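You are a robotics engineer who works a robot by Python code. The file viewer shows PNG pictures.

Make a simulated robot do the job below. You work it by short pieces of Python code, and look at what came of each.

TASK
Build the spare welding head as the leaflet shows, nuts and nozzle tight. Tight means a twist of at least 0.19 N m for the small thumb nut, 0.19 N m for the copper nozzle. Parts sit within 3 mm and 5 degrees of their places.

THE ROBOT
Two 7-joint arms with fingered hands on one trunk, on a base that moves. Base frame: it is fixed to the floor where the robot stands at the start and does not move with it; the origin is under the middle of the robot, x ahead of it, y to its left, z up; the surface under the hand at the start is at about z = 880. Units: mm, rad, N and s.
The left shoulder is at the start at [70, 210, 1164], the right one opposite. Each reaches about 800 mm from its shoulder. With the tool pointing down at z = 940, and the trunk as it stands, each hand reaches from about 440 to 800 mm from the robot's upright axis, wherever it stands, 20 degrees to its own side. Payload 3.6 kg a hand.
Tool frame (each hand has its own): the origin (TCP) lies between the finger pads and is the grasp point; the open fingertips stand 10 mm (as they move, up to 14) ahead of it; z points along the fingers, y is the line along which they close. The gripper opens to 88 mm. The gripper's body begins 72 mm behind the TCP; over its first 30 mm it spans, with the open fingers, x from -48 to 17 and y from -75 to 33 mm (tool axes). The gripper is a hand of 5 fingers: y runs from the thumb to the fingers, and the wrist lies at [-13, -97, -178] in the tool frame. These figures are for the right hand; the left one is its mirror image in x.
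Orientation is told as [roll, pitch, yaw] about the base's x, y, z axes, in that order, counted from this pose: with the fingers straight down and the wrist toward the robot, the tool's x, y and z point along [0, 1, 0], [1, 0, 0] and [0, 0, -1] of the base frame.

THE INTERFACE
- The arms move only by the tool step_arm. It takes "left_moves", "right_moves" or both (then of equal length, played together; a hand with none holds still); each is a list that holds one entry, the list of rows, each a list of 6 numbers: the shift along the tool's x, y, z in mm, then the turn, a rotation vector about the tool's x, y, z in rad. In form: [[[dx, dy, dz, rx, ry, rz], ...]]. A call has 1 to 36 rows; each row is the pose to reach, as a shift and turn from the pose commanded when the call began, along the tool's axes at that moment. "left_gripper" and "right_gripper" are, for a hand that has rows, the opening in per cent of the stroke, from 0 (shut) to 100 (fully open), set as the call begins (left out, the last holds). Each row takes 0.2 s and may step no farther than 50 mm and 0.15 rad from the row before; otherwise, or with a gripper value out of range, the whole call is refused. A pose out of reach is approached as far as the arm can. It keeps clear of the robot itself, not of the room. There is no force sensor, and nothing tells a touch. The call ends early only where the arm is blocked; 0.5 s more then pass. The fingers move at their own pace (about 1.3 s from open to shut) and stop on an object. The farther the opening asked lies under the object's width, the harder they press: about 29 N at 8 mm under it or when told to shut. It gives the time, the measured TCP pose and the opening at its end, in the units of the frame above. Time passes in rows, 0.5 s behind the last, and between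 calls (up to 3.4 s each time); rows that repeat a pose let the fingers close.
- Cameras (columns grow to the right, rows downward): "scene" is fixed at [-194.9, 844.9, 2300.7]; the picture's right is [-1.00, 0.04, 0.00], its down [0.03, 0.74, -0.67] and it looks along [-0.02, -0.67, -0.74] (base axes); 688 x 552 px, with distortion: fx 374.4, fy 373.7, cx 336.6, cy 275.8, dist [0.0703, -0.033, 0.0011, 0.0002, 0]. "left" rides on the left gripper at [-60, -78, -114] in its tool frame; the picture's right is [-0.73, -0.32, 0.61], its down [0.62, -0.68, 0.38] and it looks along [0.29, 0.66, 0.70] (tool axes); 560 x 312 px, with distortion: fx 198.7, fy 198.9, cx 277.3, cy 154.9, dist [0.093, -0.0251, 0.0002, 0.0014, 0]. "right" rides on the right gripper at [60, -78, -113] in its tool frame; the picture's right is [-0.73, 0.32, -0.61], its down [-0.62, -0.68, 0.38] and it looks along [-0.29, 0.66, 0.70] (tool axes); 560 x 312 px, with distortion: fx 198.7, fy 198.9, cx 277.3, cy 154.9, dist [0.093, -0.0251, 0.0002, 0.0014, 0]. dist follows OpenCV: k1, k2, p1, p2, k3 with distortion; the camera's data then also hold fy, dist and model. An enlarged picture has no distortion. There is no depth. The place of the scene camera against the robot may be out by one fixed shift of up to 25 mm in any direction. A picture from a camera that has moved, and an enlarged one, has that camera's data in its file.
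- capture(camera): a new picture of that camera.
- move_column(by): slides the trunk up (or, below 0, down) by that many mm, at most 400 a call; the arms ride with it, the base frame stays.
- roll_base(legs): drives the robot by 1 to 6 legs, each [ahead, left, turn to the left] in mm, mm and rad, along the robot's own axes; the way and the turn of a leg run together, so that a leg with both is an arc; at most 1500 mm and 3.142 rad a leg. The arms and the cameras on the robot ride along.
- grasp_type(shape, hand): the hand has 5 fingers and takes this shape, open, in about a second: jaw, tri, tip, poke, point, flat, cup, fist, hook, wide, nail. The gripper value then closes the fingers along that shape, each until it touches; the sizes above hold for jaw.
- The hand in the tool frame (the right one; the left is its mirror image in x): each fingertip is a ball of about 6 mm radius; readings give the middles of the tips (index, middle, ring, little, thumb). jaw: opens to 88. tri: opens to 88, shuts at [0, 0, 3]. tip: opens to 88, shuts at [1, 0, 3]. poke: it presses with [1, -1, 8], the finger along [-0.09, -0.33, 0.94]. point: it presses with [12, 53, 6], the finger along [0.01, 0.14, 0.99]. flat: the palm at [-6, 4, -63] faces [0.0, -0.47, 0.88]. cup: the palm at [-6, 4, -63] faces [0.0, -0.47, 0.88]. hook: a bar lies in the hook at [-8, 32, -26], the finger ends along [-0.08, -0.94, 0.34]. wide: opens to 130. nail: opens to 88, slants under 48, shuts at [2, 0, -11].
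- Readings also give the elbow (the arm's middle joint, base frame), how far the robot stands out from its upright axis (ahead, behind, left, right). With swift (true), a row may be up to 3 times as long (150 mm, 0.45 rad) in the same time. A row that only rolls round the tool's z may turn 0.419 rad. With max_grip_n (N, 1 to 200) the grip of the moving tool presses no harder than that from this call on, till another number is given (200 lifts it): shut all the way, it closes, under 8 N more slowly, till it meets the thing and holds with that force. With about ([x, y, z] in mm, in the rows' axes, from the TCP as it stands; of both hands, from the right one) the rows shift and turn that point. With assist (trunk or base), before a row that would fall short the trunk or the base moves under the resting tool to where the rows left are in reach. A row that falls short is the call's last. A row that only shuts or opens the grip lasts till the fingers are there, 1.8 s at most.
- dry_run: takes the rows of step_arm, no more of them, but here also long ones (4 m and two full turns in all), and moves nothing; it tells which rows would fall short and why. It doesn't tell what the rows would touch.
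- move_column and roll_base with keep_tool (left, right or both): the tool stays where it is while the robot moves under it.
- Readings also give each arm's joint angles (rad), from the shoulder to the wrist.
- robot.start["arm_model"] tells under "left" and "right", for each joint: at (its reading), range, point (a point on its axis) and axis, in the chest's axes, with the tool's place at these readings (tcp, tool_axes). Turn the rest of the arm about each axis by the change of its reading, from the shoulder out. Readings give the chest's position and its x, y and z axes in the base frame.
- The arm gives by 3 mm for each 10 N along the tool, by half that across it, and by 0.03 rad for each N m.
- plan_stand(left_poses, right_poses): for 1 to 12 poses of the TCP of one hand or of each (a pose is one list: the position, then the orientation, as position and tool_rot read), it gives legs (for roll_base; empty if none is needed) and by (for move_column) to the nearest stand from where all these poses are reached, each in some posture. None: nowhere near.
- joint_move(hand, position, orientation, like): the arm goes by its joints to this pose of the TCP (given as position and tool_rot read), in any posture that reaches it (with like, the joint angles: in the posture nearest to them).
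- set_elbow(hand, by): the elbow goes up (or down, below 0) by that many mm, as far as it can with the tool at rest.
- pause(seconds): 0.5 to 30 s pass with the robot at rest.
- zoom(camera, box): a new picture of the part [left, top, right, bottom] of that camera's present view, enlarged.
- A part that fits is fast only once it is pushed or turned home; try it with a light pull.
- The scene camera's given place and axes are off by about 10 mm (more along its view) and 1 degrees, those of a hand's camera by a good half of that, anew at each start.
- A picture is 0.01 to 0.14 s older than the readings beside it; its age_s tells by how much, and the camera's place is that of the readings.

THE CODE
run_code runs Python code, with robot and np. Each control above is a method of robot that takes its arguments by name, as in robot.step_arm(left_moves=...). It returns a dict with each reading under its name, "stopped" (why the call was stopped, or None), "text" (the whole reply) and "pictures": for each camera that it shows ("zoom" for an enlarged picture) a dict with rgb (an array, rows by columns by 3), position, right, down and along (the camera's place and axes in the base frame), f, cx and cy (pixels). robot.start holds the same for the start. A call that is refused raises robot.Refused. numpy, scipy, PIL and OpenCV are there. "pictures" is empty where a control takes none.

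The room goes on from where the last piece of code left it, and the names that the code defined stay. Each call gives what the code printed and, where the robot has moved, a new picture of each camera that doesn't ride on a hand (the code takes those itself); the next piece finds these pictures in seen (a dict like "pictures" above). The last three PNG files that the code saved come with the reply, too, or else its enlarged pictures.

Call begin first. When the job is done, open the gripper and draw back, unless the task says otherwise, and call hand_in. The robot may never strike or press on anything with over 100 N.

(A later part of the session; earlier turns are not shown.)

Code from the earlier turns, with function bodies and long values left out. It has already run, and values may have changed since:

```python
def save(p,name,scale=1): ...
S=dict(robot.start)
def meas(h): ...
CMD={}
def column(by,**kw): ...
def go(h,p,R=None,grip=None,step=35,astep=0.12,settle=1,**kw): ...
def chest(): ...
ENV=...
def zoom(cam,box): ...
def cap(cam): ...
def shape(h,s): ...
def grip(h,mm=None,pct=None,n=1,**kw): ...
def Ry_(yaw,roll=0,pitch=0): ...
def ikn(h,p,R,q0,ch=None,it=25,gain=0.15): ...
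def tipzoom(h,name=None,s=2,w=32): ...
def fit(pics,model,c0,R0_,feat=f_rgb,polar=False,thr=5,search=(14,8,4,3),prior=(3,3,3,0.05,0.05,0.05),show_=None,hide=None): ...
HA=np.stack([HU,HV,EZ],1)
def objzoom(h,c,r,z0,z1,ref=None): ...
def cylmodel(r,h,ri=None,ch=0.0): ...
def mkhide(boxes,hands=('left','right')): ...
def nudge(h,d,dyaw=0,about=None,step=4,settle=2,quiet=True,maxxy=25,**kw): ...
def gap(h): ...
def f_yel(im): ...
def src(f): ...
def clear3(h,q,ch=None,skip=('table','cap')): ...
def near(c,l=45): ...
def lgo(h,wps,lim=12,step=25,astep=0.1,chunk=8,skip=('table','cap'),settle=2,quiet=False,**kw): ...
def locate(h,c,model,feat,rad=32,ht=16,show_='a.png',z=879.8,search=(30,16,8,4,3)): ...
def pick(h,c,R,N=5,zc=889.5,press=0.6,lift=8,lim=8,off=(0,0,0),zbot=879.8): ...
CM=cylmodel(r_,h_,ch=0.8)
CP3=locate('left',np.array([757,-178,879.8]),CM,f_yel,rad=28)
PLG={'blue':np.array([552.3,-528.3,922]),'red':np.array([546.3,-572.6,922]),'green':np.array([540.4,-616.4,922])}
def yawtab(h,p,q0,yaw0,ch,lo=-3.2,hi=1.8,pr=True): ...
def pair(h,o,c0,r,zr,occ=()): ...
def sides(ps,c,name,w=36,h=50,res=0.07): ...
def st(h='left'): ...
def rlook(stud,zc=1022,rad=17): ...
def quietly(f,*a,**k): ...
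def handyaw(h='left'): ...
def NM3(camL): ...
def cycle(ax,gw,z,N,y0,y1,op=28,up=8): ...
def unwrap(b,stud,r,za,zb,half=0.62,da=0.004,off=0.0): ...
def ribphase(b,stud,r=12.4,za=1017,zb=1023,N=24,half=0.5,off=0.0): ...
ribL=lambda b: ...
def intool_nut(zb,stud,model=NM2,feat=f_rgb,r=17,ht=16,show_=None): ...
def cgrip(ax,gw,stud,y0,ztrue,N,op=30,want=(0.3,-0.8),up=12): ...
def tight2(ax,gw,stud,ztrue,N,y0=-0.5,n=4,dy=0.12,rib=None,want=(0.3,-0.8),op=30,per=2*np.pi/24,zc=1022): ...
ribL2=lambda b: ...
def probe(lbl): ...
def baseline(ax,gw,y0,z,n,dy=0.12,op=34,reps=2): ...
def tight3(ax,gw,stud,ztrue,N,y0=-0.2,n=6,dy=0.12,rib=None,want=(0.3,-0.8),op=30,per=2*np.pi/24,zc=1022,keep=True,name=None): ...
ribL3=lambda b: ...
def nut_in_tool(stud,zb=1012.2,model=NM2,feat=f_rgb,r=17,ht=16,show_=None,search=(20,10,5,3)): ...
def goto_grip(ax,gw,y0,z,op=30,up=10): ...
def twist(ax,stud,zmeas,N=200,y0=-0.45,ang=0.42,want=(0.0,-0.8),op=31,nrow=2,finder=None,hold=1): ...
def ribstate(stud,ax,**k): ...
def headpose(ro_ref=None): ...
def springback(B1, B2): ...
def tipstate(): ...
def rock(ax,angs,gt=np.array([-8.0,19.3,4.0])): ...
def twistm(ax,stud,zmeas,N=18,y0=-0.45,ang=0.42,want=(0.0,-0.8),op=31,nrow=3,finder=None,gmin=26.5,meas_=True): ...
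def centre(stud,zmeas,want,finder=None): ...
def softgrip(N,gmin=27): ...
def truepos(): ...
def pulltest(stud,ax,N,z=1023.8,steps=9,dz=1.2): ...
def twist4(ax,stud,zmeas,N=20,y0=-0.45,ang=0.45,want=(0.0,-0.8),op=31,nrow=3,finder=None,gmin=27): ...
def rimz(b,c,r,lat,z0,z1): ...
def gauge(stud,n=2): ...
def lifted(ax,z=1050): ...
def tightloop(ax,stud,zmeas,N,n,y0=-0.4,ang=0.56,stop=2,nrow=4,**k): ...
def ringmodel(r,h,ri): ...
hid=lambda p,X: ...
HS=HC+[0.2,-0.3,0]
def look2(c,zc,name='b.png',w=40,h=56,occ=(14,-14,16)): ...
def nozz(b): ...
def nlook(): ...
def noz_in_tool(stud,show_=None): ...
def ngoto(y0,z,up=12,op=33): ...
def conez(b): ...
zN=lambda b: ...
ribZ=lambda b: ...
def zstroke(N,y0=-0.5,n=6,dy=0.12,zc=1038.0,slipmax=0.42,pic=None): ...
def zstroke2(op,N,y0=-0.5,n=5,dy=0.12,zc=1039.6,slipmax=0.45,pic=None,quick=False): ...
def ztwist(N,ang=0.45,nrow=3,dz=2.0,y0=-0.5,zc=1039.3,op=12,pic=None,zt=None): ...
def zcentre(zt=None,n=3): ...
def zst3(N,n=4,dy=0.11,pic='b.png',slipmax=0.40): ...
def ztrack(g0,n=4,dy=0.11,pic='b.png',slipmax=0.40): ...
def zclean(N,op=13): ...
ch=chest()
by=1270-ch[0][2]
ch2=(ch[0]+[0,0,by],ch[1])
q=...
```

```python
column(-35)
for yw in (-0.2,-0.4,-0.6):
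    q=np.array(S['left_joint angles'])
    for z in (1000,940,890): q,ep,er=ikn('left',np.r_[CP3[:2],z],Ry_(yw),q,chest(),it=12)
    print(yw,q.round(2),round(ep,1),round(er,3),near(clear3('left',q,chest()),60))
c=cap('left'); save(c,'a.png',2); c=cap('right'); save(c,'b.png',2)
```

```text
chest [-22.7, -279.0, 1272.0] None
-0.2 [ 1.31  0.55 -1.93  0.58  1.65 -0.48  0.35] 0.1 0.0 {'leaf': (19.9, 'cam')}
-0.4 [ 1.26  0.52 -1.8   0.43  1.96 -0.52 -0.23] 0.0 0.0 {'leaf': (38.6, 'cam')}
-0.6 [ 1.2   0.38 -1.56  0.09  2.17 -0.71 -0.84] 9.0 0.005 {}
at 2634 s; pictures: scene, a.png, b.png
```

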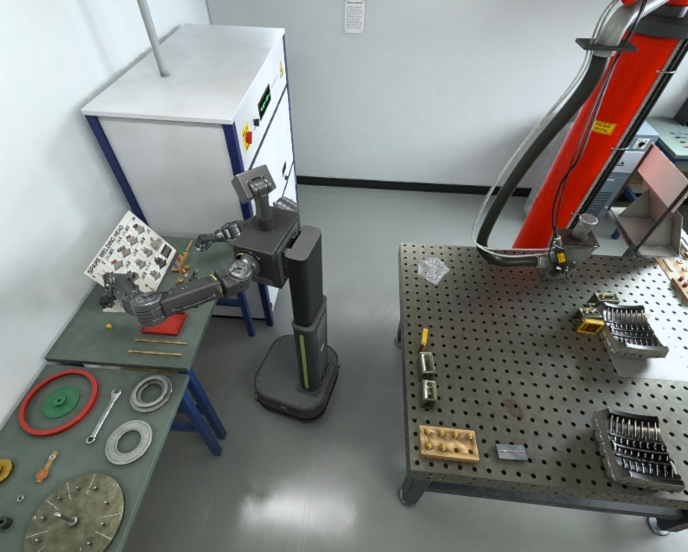

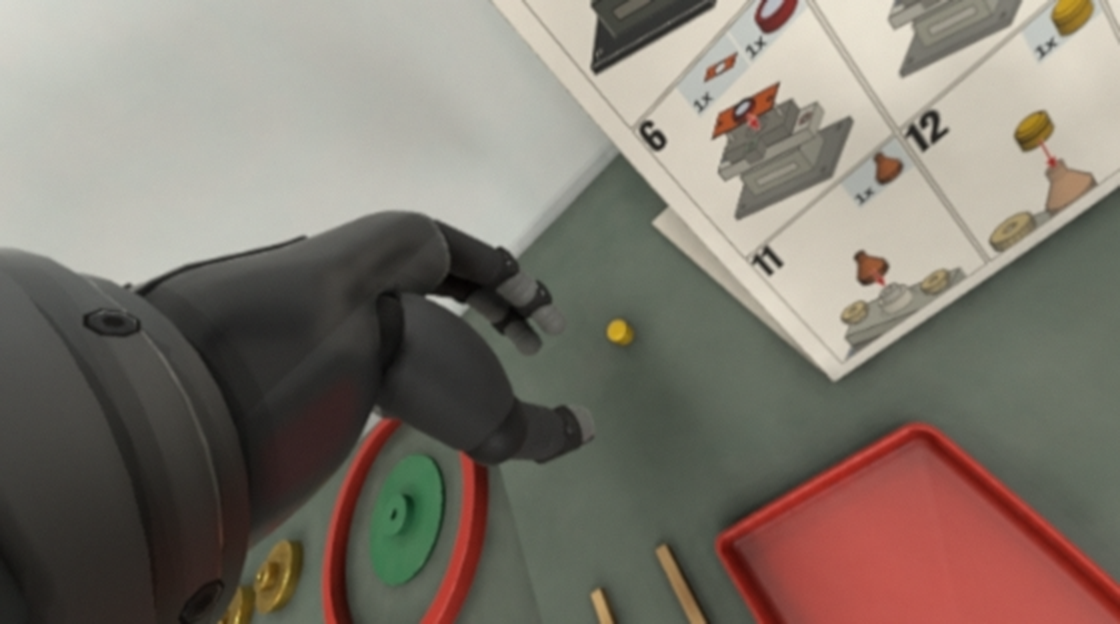

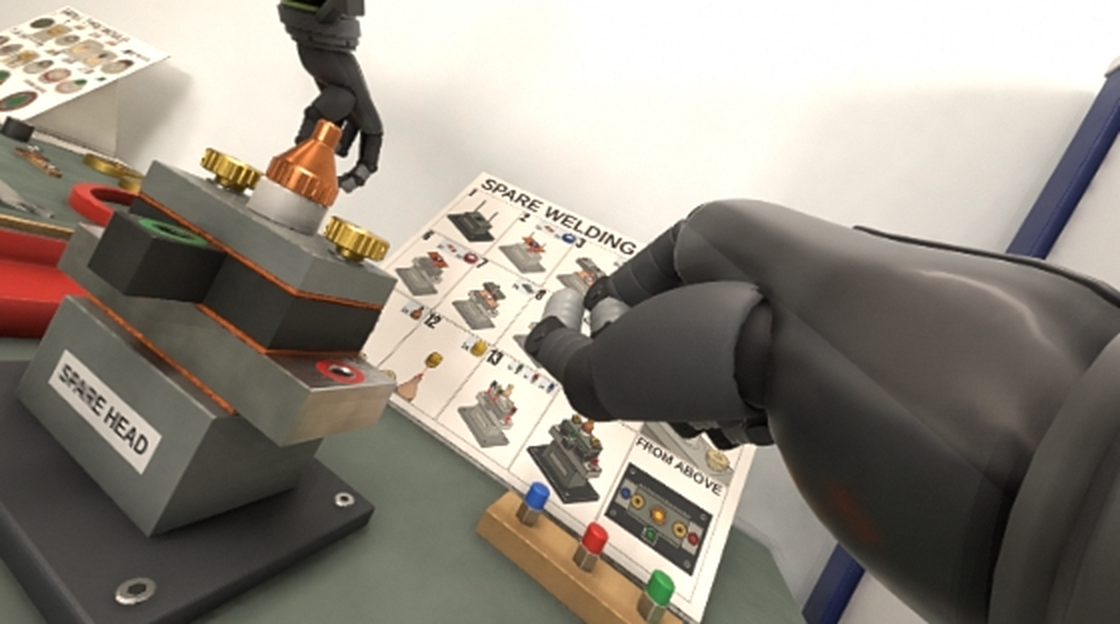

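```python
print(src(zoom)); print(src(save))
z=zoom('right',[185,160,385,310]); save(z,'a.png',1)
z=zoom('right',[225,165,315,235]); save(z,'b.png',1)
z=zoom('left',[440,0,560,140]); save(z,'c.png',1)
```

```text
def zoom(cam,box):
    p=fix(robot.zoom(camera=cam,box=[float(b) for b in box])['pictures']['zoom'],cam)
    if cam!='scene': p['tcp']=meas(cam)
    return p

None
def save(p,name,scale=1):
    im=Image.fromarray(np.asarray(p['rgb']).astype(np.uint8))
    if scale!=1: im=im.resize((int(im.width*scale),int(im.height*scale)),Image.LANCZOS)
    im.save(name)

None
at 2634 s; pictures: a.png, b.png, c.png
```

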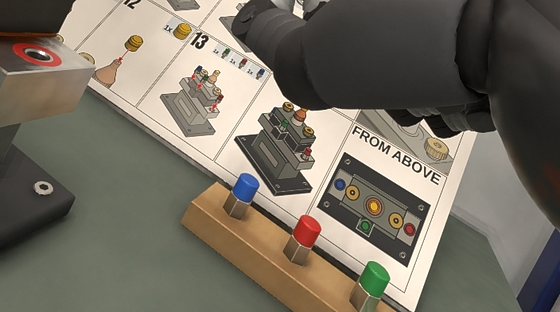

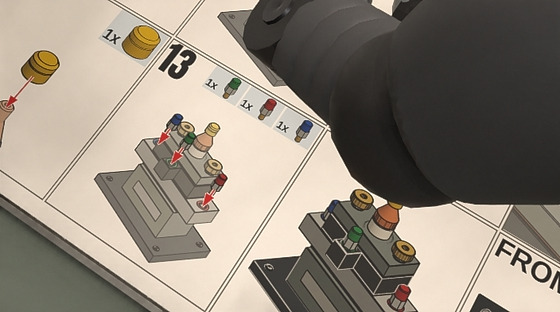

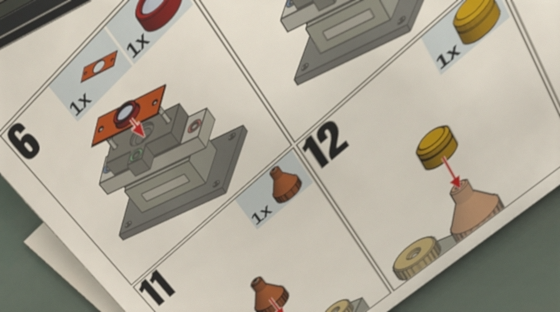

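```python
RC=Ry_(-0.35)
lgo('left',[(np.r_[CP3[:2]+[-30,10],1000.],RC),(np.r_[CP3[:2],940.],RC)])
CP4=locate('left',CP3,CM,f_yel,rad=24,ht=16)
```

```text
left t 2636.5 W [403.6 623.3 940.6] err [0.4 0.  0.6] gap 45.2 q [ 1.41  0.66 -1.91  0.74  1.72 -0.54  0.14] {}
found [ 764.  -179.8  879.8] [404.4 624.5 879.8] moved [1.3 1.1 0. ] [(50, 28)]
at 2636 s; pictures: scene, a.png
```

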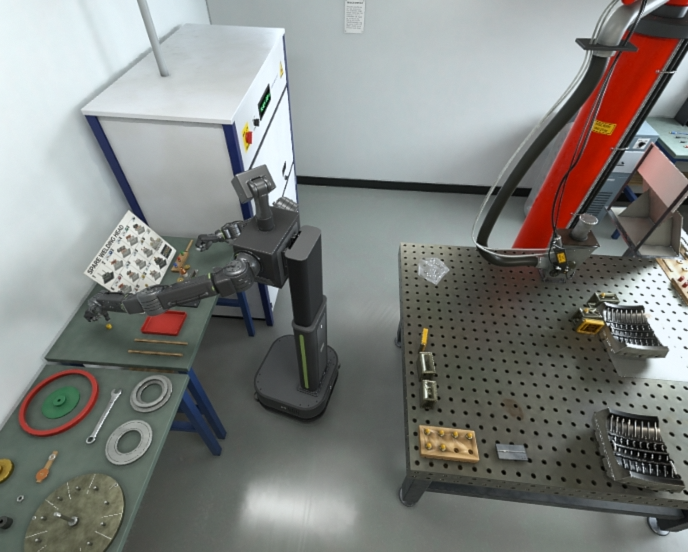

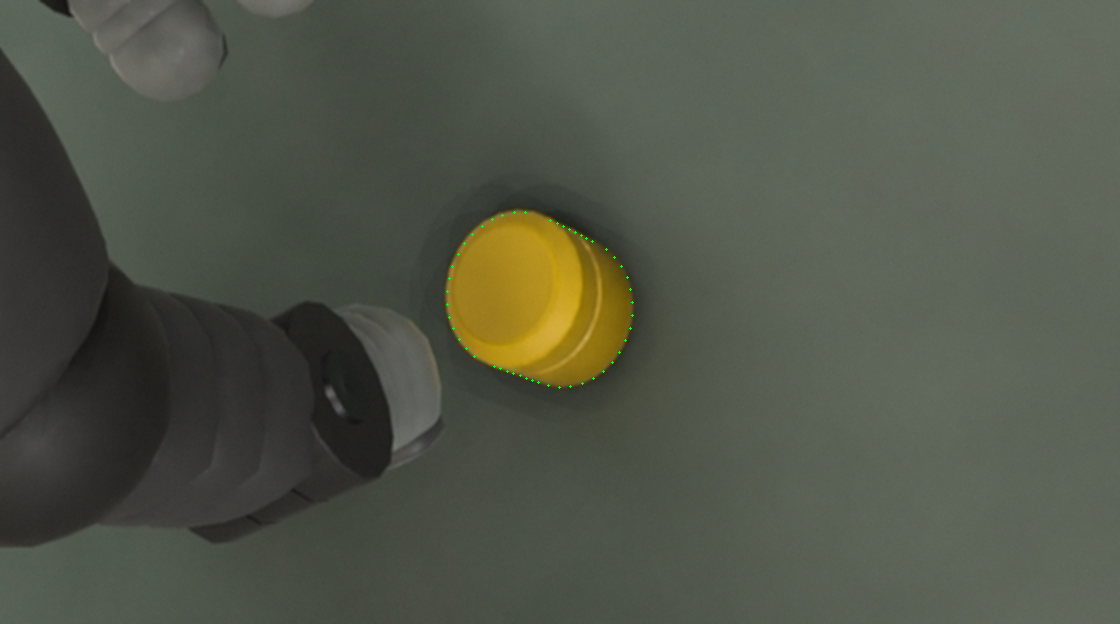

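```python
grip('left',30,n=2,max_grip_n=200)
g=pick('left',CP4,RC,N=5,zc=889.5,press=0.3,lift=8)
tipzoom('left','a.png'); st()
```

```text
left opening 28.9 [[-6.5, 20.6, 3.7], [8.5, 20.9, 2.4], [-0.5, -20.6, 2.0]]
descend: bias [-0.4  0.6  1. ] now [ 764.1 -180.4  889.6] cmd [ 764.  -179.8  889.2]
left opening 9.9 [[-8.9, 9.5, 4.5], [7.7, 9.8, 3.6], [-1.0, -13.4, 3.1]]
gap 23.1 nominal [ 0.5 -0.2 10.1]
t 2646.0 tcp [ 764.  -180.1  896.6] cmd [ 764.  -179.8  897.2] yaw -0.353 cmd -0.350 gap 23.1 q [ 1.27  0.56 -1.79  0.53  1.8  -0.52 -0.04]
at 2646 s; pictures: scene, a.png
```

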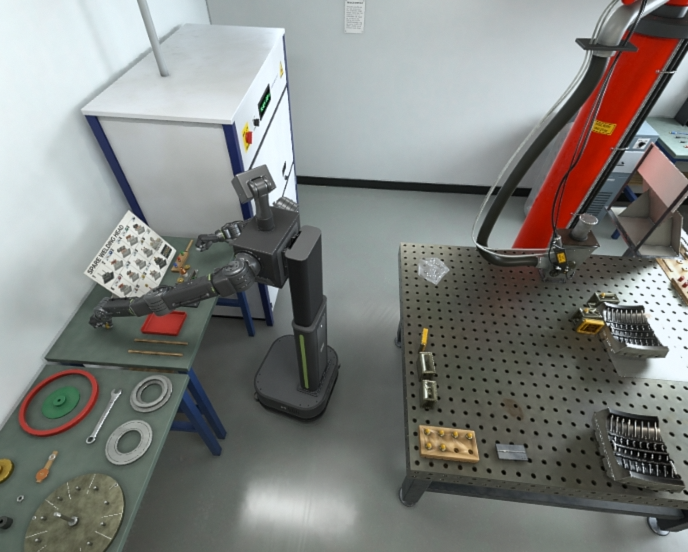

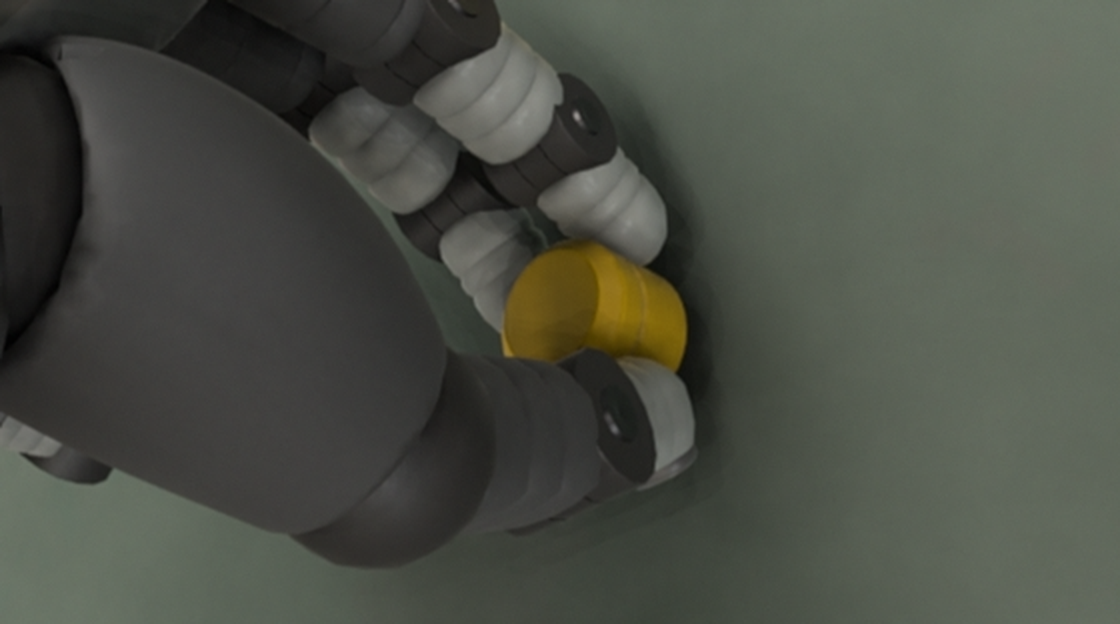

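```python
def inhand(h,model,feat,g0,name=None,prior=(3,3,2,0.08,0.08,1e-4),w=22):
    z=tipzoom(h,None,w=w); p,R=z['tcp']; c=p+R@g0[0]; Rc=R@g0[1]
    c2,R2,info=fit([z],model,c,Rc,feat,False,6,search=(24,12,6,4,3),prior=prior,show_=name,hide=mkhide([],(h,)))
    g=(R.T@(c2-p),R.T@R2); print('in tool',g[0].round(1),'axis in tool',g[1][:,2].round(3),info,'gap',gap(h)); return g
nudge('left',[0,0,20],step=6)
gC=inhand('left',CM,f_yel,g,'a.png')
assert gap('left')>20
lgo('left',[(np.r_[CP4[:2]+[-10,5],960.],RC),(np.array([660,-180,1040.]),RC)],step=18)
print(gap('left')); assert gap('left')>20
column(55)
lgo('left',[(np.array([540,-260,1100.]),Ry_(-0.45)),(np.r_[HS[:2],1100.],Ry_(-0.5))],step=18)
gC2=inhand('left',CM,f_yel,gC,'b.png')
```

```text
in tool [-0.2  0.5 10. ] axis in tool [-0.01   0.007 -1.   ] [(14, 14)] gap 23.1
left t 2650.6 W [ 301.4  609.5 1039.7] err [-0.1 -1.1 -0.3] gap 23.2 q [ 1.82  1.04 -2.09  1.61  1.22 -0.74  0.81] {}
23.2
chest [-21.8, -277.9, 1331.1] None
left t 2657.3 W [ 114.2  397.2 1098.1] err [ 1.7 -2.1 -1.9] gap 23.4 q [ 1.76  0.7  -1.98  2.2   0.82 -1.19  1.61] {'noztip': 32.7}
in tool [ 2.3 -0.  10.6] axis in tool [-0.023  0.03  -0.999] [(16, 16)] gap 23.4
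at 2657 s; pictures: scene, a.png, b.png
```

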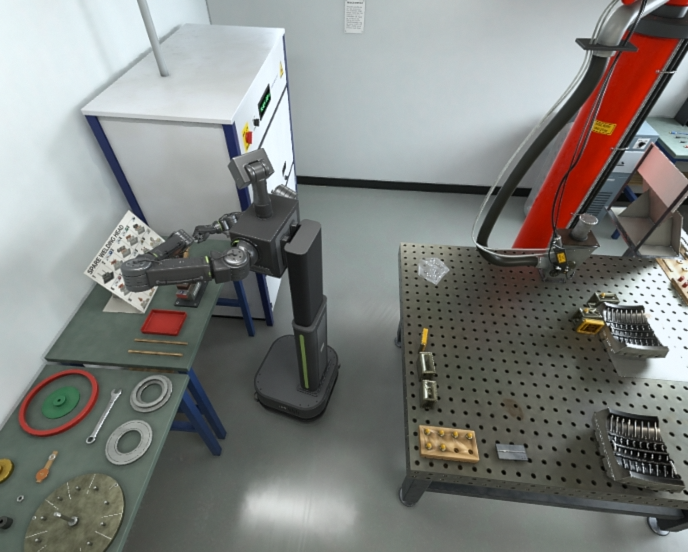

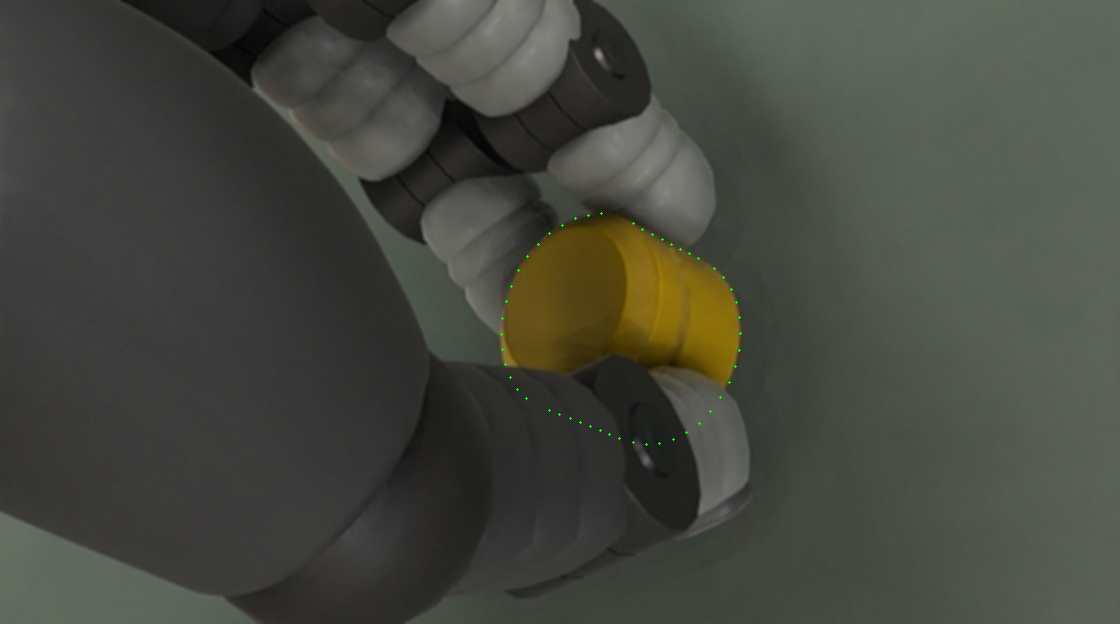

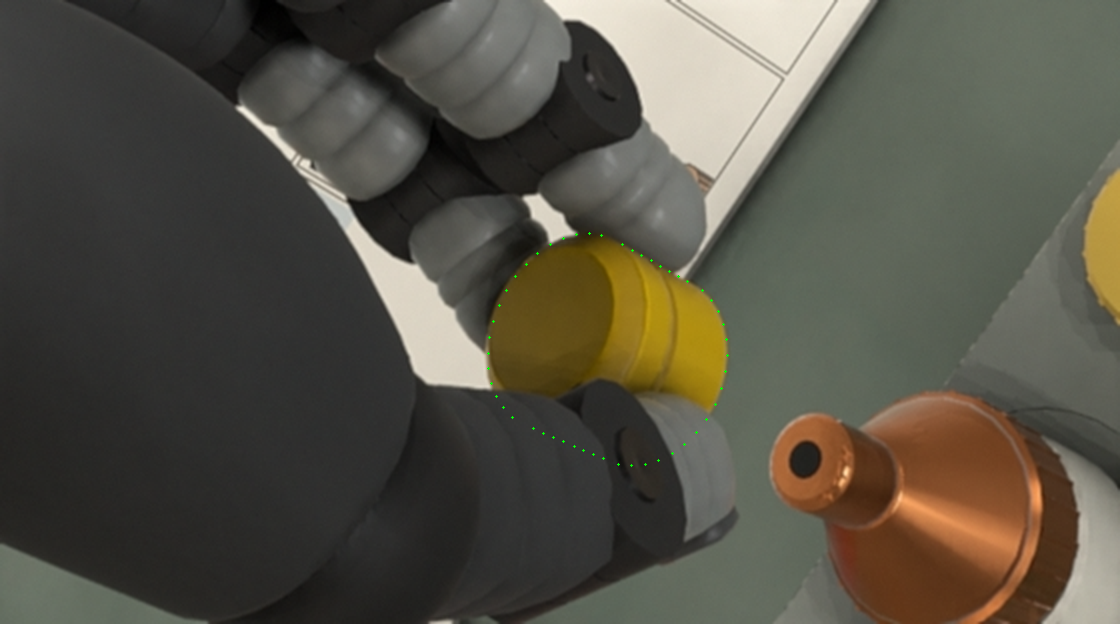

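```python
p,R=meas('left'); c=p+R@gC2[0]; d=np.r_[HS[:2],1065.0]-c; print(d)
nudge('left',[d[0],d[1],d[2]+1],step=7,settle=2)
st(); a,b=look2(HS,1064,w=40,h=44,occ=(14,-14,16))
```

```text
[ -2.766   0.099 -22.48 ]
t 2658.8 tcp [ 443.6 -366.7 1077.9] cmd [ 441.9 -364.7 1078.5] yaw -0.497 cmd -0.500 gap 23.4 q [ 1.7   0.69 -2.    2.2   0.75 -1.19  1.64]
  cam shift [-0.24 -0.78 -0.65] [(1055, 789)]
  cam shift [-0.34 -1.17 -0.36] [(1023, 740)]
at 2659 s; pictures: scene, b.png
```

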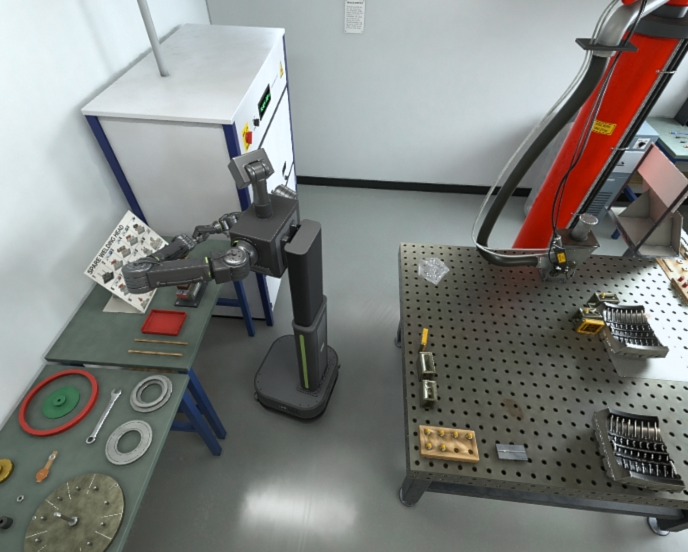

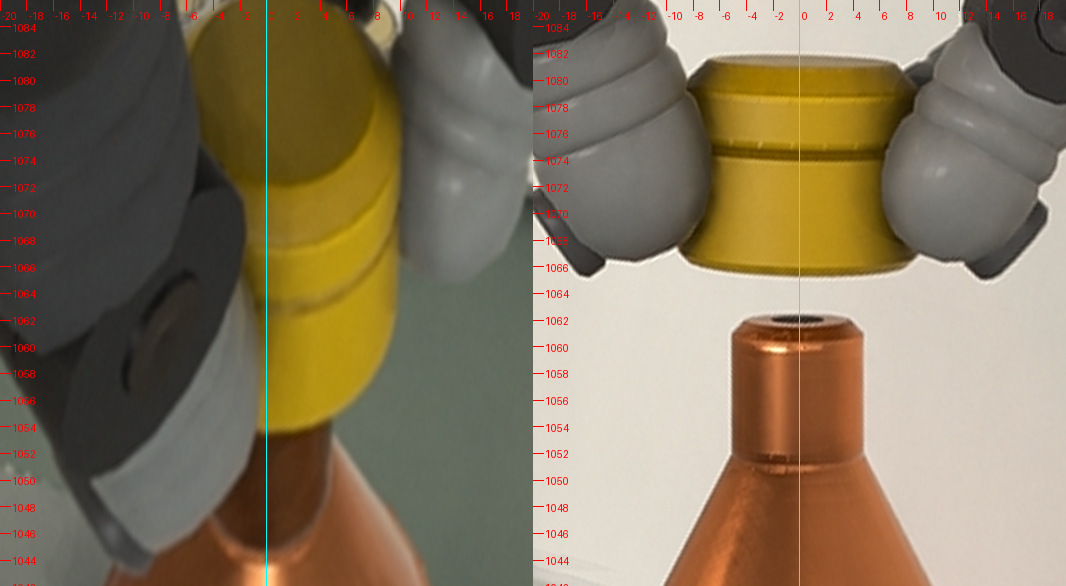

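```python
nudge('left',[0.9,0.9,-3.2],step=2,settle=2)
st(); a,b=look2(HS,1064,w=40,h=44,occ=(14,-14,16))
```

```text
t 2659.8 tcp [ 443.3 -364.6 1073.8] cmd [ 442.8 -363.8 1075.3] yaw -0.497 cmd -0.500 gap 23.2 q [ 1.7   0.69 -2.    2.19  0.74 -1.18  1.64]
  cam shift [ 0.68 -0.09 -0.28] [(1053, 742)]
  cam shift [-0.32 -1.16 -0.37] [(1027, 745)]
at 2660 s; pictures: scene, b.png
```

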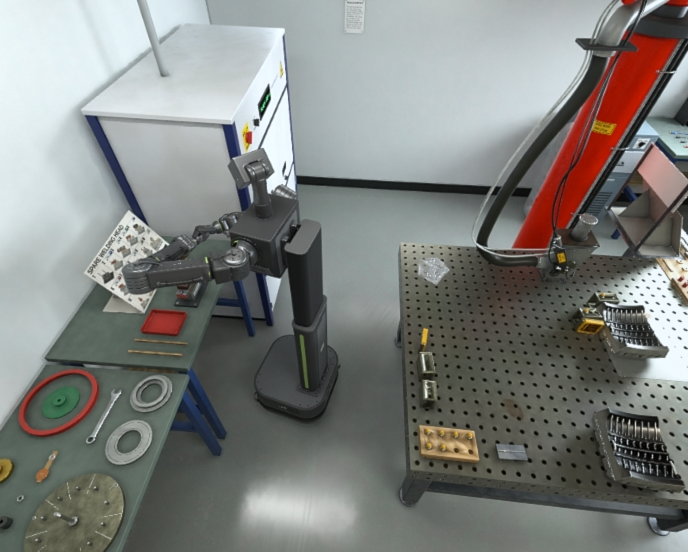

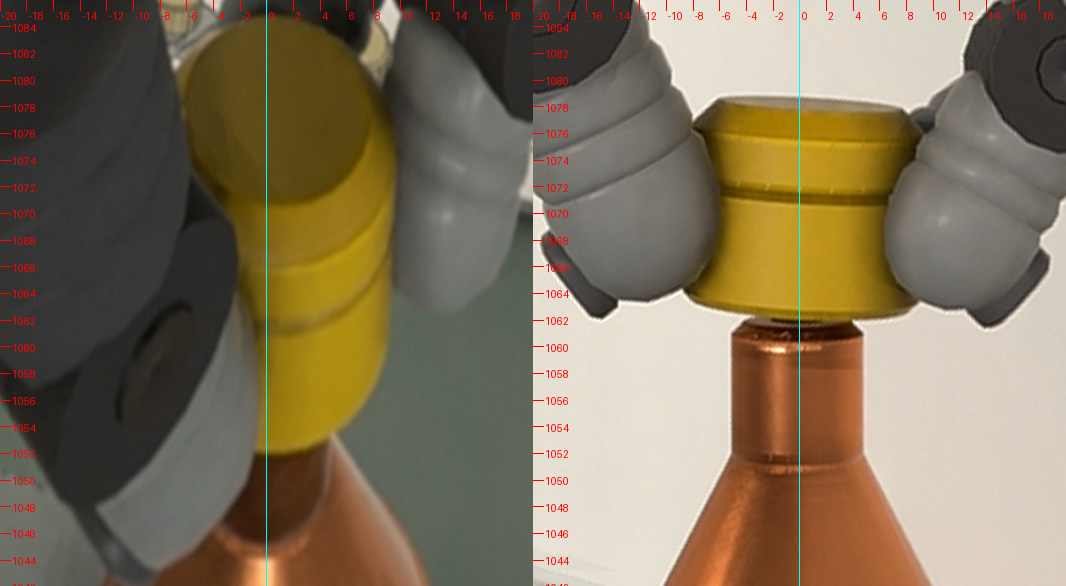

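```python
nudge('left',[0,0.3,-5],step=1.7,settle=2)
st(); a,b=look2(HS,1062,w=40,h=44,occ=(14,-14,16))
```

```text
t 2660.8 tcp [ 444.8 -364.3 1069.2] cmd [ 442.8 -363.5 1070.3] yaw -0.497 cmd -0.500 gap 23.2 q [ 1.68  0.7  -2.01  2.19  0.72 -1.18  1.64]
  cam shift [-0.21 -0.76 -0.98] [(1068, 779)]
  cam shift [-0.32 -1.15 -0.39] [(1025, 740)]
at 2661 s; pictures: scene, b.png
```

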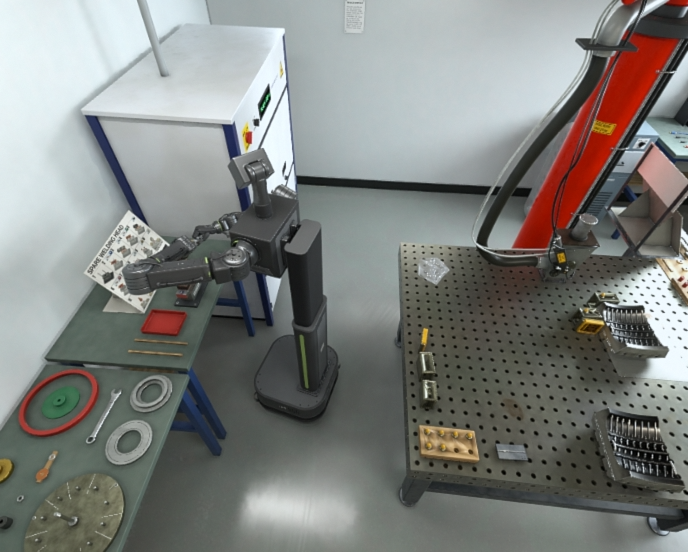

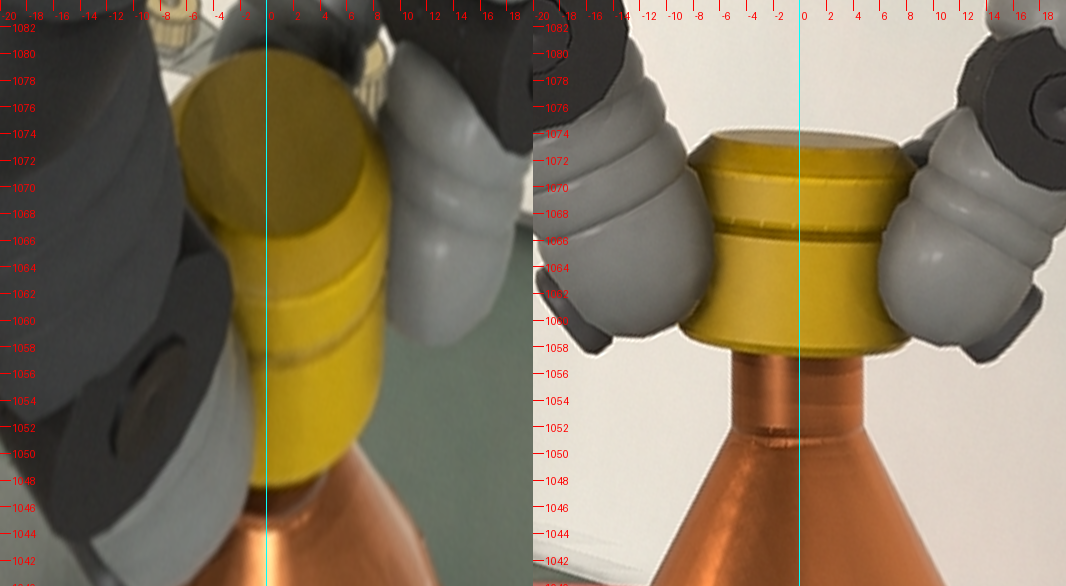

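```python
nudge('left',[0,0,-4],step=1.4,settle=2)
st(); a,b=look2(HS,1060,w=40,h=44,occ=(14,-14,16))
```

```text
t 2663.1 tcp [ 444.1 -364.2 1064.3] cmd [ 442.8 -363.5 1066.3] yaw -0.498 cmd -0.500 gap 23.8 q [ 1.67  0.7  -2.01  2.19  0.71 -1.18  1.64]
  cam shift [ 0.54 -0.18 -1.71] [(1063, 791)]
  cam shift [ 0.78 -1.2  -0.53] [(1020, 742)]
at 2663 s; pictures: scene, b.png
```

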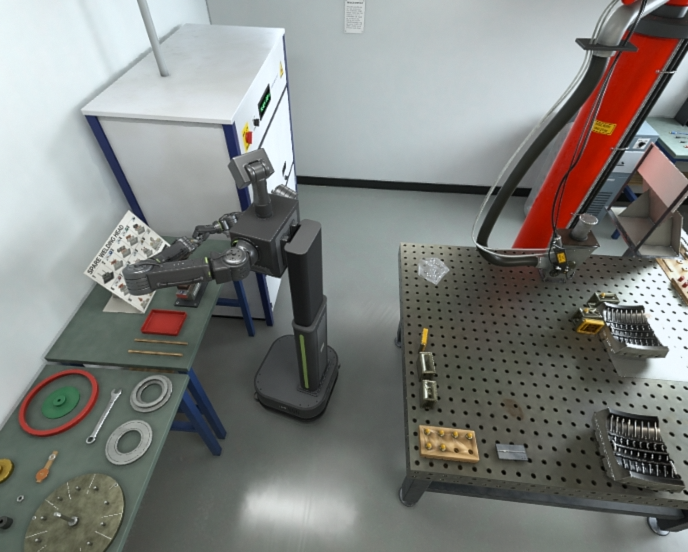

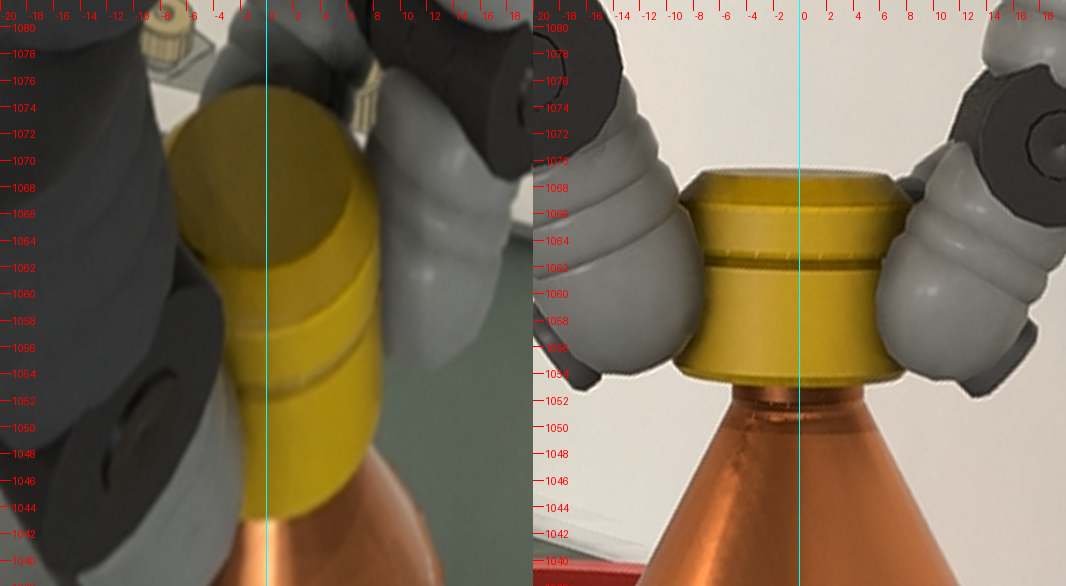

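```python
nudge('left',[0,0,-3],step=1.0,settle=2)
st(); a,b=look2(HS,1060,w=40,h=44,occ=(14,-14,16))
```

```text
t 2664.2 tcp [ 444.4 -362.8 1062.6] cmd [ 442.8 -363.5 1063.3] yaw -0.498 cmd -0.500 gap 23.3 q [ 1.67  0.7  -2.02  2.18  0.71 -1.18  1.64]
  cam shift [ 0.16 -0.52 -0.46] [(1043, 738)]
  cam shift [ 0.83 -1.12 -0.5 ] [(1019, 754)]
at 2664 s; pictures: scene, b.png
```

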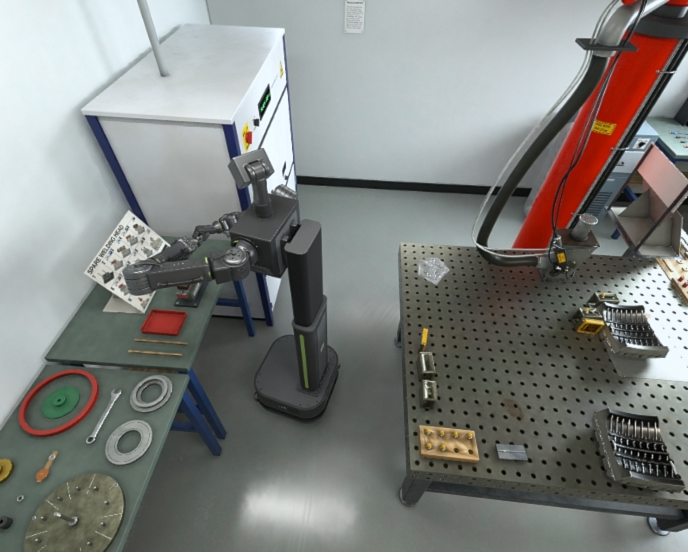

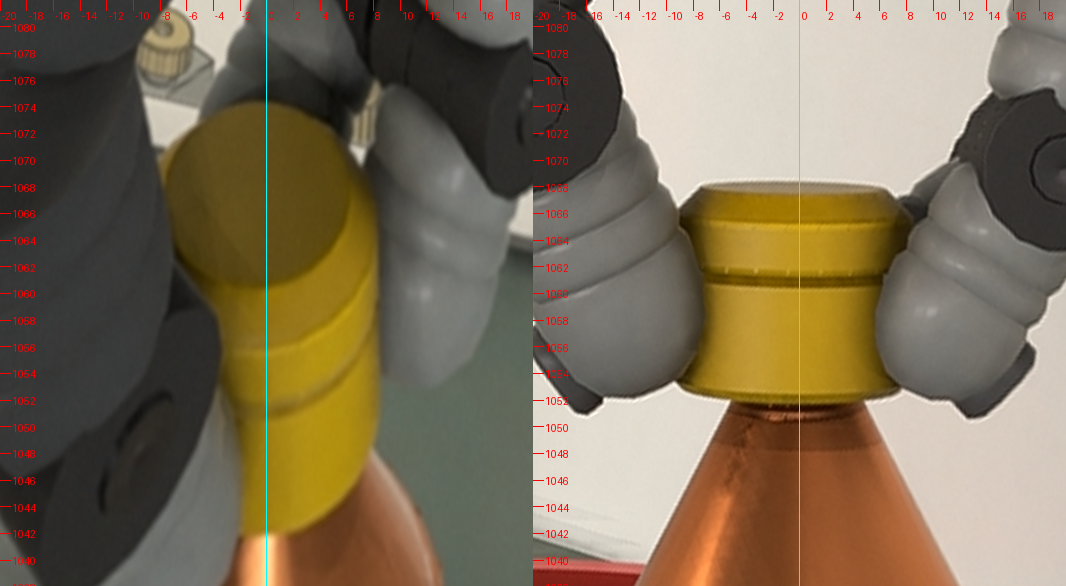

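```python
nudge('left',[0,0,-2.2],step=1.0,settle=3)
st(); a,b=look2(HS,1060,w=40,h=44,occ=(14,-14,16))
```

```text
t 2665.5 tcp [ 444.5 -362.6 1061.8] cmd [ 442.8 -363.5 1061.1] yaw -0.498 cmd -0.500 gap 23.9 q [ 1.66  0.69 -2.02  2.18  0.7  -1.18  1.64]
  cam shift [-0.33 -0.06  0.76] [(1049, 756)]
  cam shift [ 0.8  -1.08 -0.47] [(1017, 759)]
at 2666 s; pictures: scene, b.png
```

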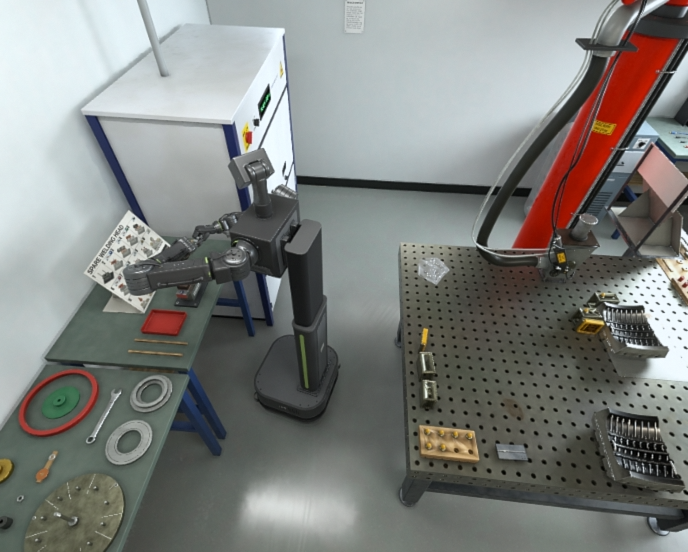

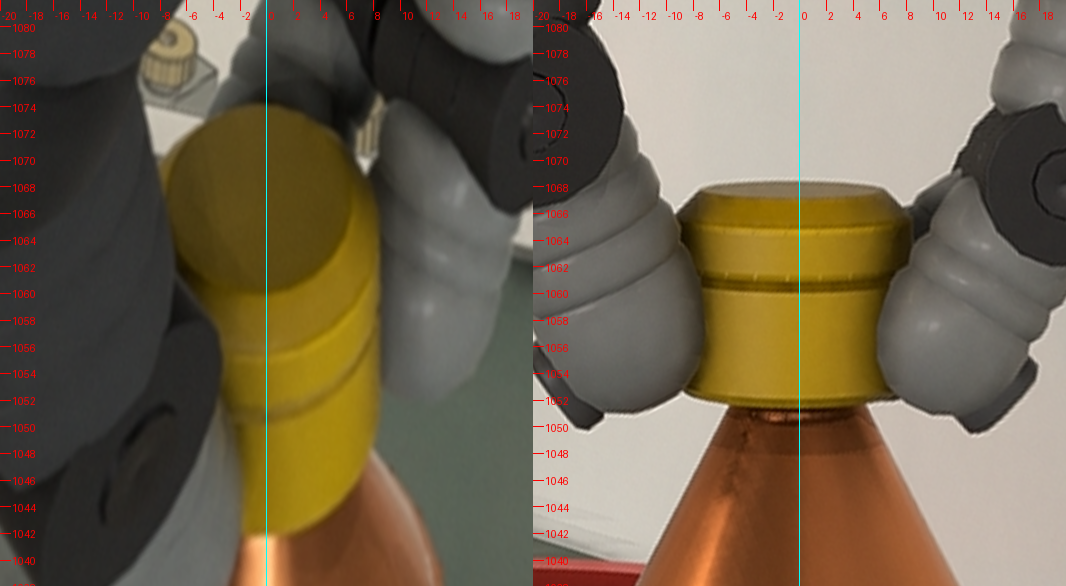

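```python
grip('left',32,n=3,max_grip_n=200); nudge('left',[0,0,45],step=6)
a,b=look2(HS,1060,w=40,h=44,occ=(14,-14,16))
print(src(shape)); shape('left','poke'); print(S['left_fingertips'],S['left_opening'])
```

```text
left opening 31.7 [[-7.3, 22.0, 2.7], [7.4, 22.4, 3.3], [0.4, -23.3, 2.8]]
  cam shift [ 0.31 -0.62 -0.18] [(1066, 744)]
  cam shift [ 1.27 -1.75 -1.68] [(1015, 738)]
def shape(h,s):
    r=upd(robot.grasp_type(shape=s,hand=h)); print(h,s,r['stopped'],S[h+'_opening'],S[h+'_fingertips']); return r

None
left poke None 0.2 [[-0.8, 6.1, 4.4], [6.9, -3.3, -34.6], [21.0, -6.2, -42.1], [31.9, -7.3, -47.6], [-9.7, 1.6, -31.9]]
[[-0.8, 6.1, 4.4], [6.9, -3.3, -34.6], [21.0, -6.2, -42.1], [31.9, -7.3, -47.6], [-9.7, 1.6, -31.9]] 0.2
at 2671 s; pictures: scene, b.png
```

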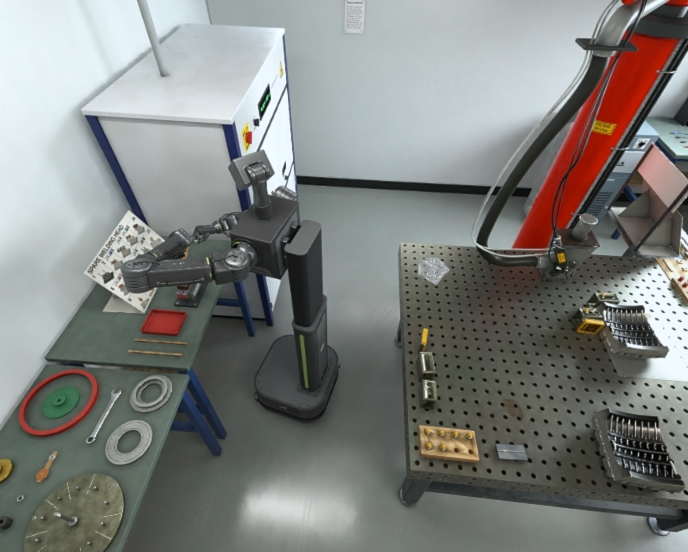

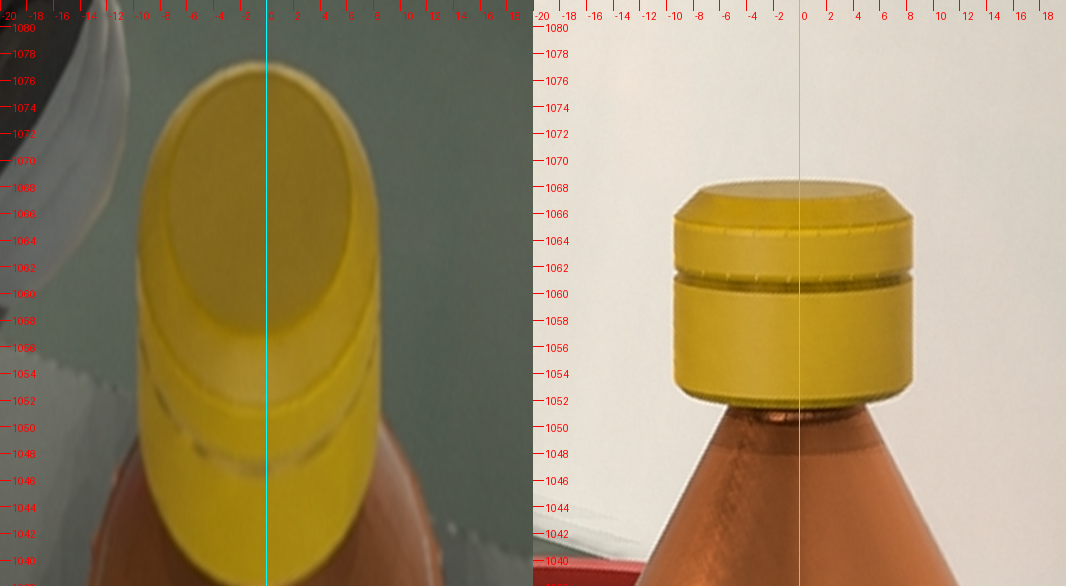

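```python
grip('left',pct=0,n=3); tp=np.array(S['left_fingertips'][0]); print(tp)
R=CMD['left'][1]; p=np.r_[HS[:2],1067.8+6+4]-R@tp+[-1.2,0.5,0]
go('left',p,R,step=6,settle=3,quiet=True); st(); a,b=look2(HS,1066,w=40,h=44,occ=(14,-14,16))
```

```text
left opening 0.2 [[-1.8, -0.1, 2.6], [7.5, -2.4, -39.3], [-5.8, -3.2, -34.9]]
[-1.8 -0.1  2.6]
t 2673.7 tcp [ 446.4 -362.8 1077.9] cmd [ 444.4 -362.7 1080.4] yaw -0.497 cmd -0.500 gap 2.1 q [ 1.72  0.7  -2.    2.2   0.78 -1.19  1.61]
  cam shift [0.08 0.18 0.35] [(1061, 726)]
  cam shift [ 1.23 -1.71 -1.71] [(1014, 751)]
at 2674 s; pictures: scene, b.png
```

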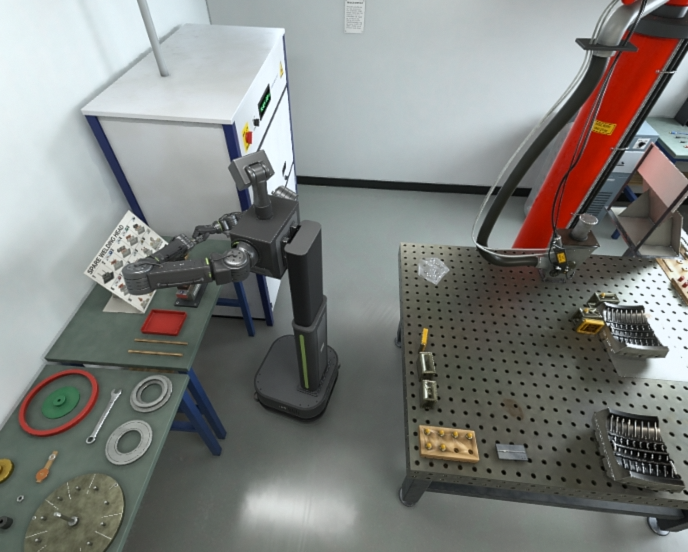

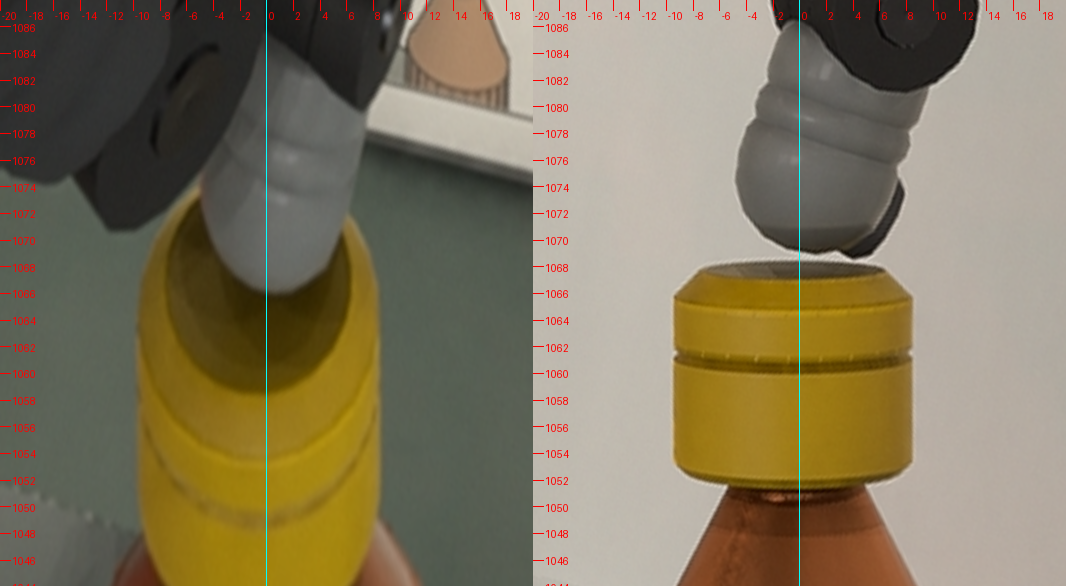

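```python
nudge('left',[-0.5,1.5,0],step=2,settle=1); z0=meas('left')[0][2]-CMD['left'][0][2]
nudge('left',[0,0,-7.5],step=1.5,settle=3); st(); print(S['left_fingertips'][0], 'give',meas('left')[0][2]-CMD['left'][0][2]-z0)
a,b=look2(HS,1066,w=40,h=44,occ=(14,-14,16))
nudge('left',[0,0,25],step=4)
a,b=look2(HS,1066,'c.png',w=40,h=44,occ=(14,-14,16))
```

```text
t 2676.1 tcp [ 445.7 -362.2 1077.1] cmd [ 443.9 -361.2 1072.9] yaw -0.497 cmd -0.500 gap 2.2 q [ 1.72  0.71 -2.    2.2   0.76 -1.19  1.62]
[-2.1, 0.5, 2.8] give 6.099999999999909
  cam shift [-0.03 -1.41 -0.29] [(1056, 751)]
  cam shift [ 0.96 -1.83  0.61] [(1023, 740)]
  cam shift [-0.58 -0.62 -0.61] [(1063, 725)]
  cam shift [ 1.05 -1.87  0.53] [(1021, 723)]
at 2678 s; pictures: scene, b.png, c.png
```

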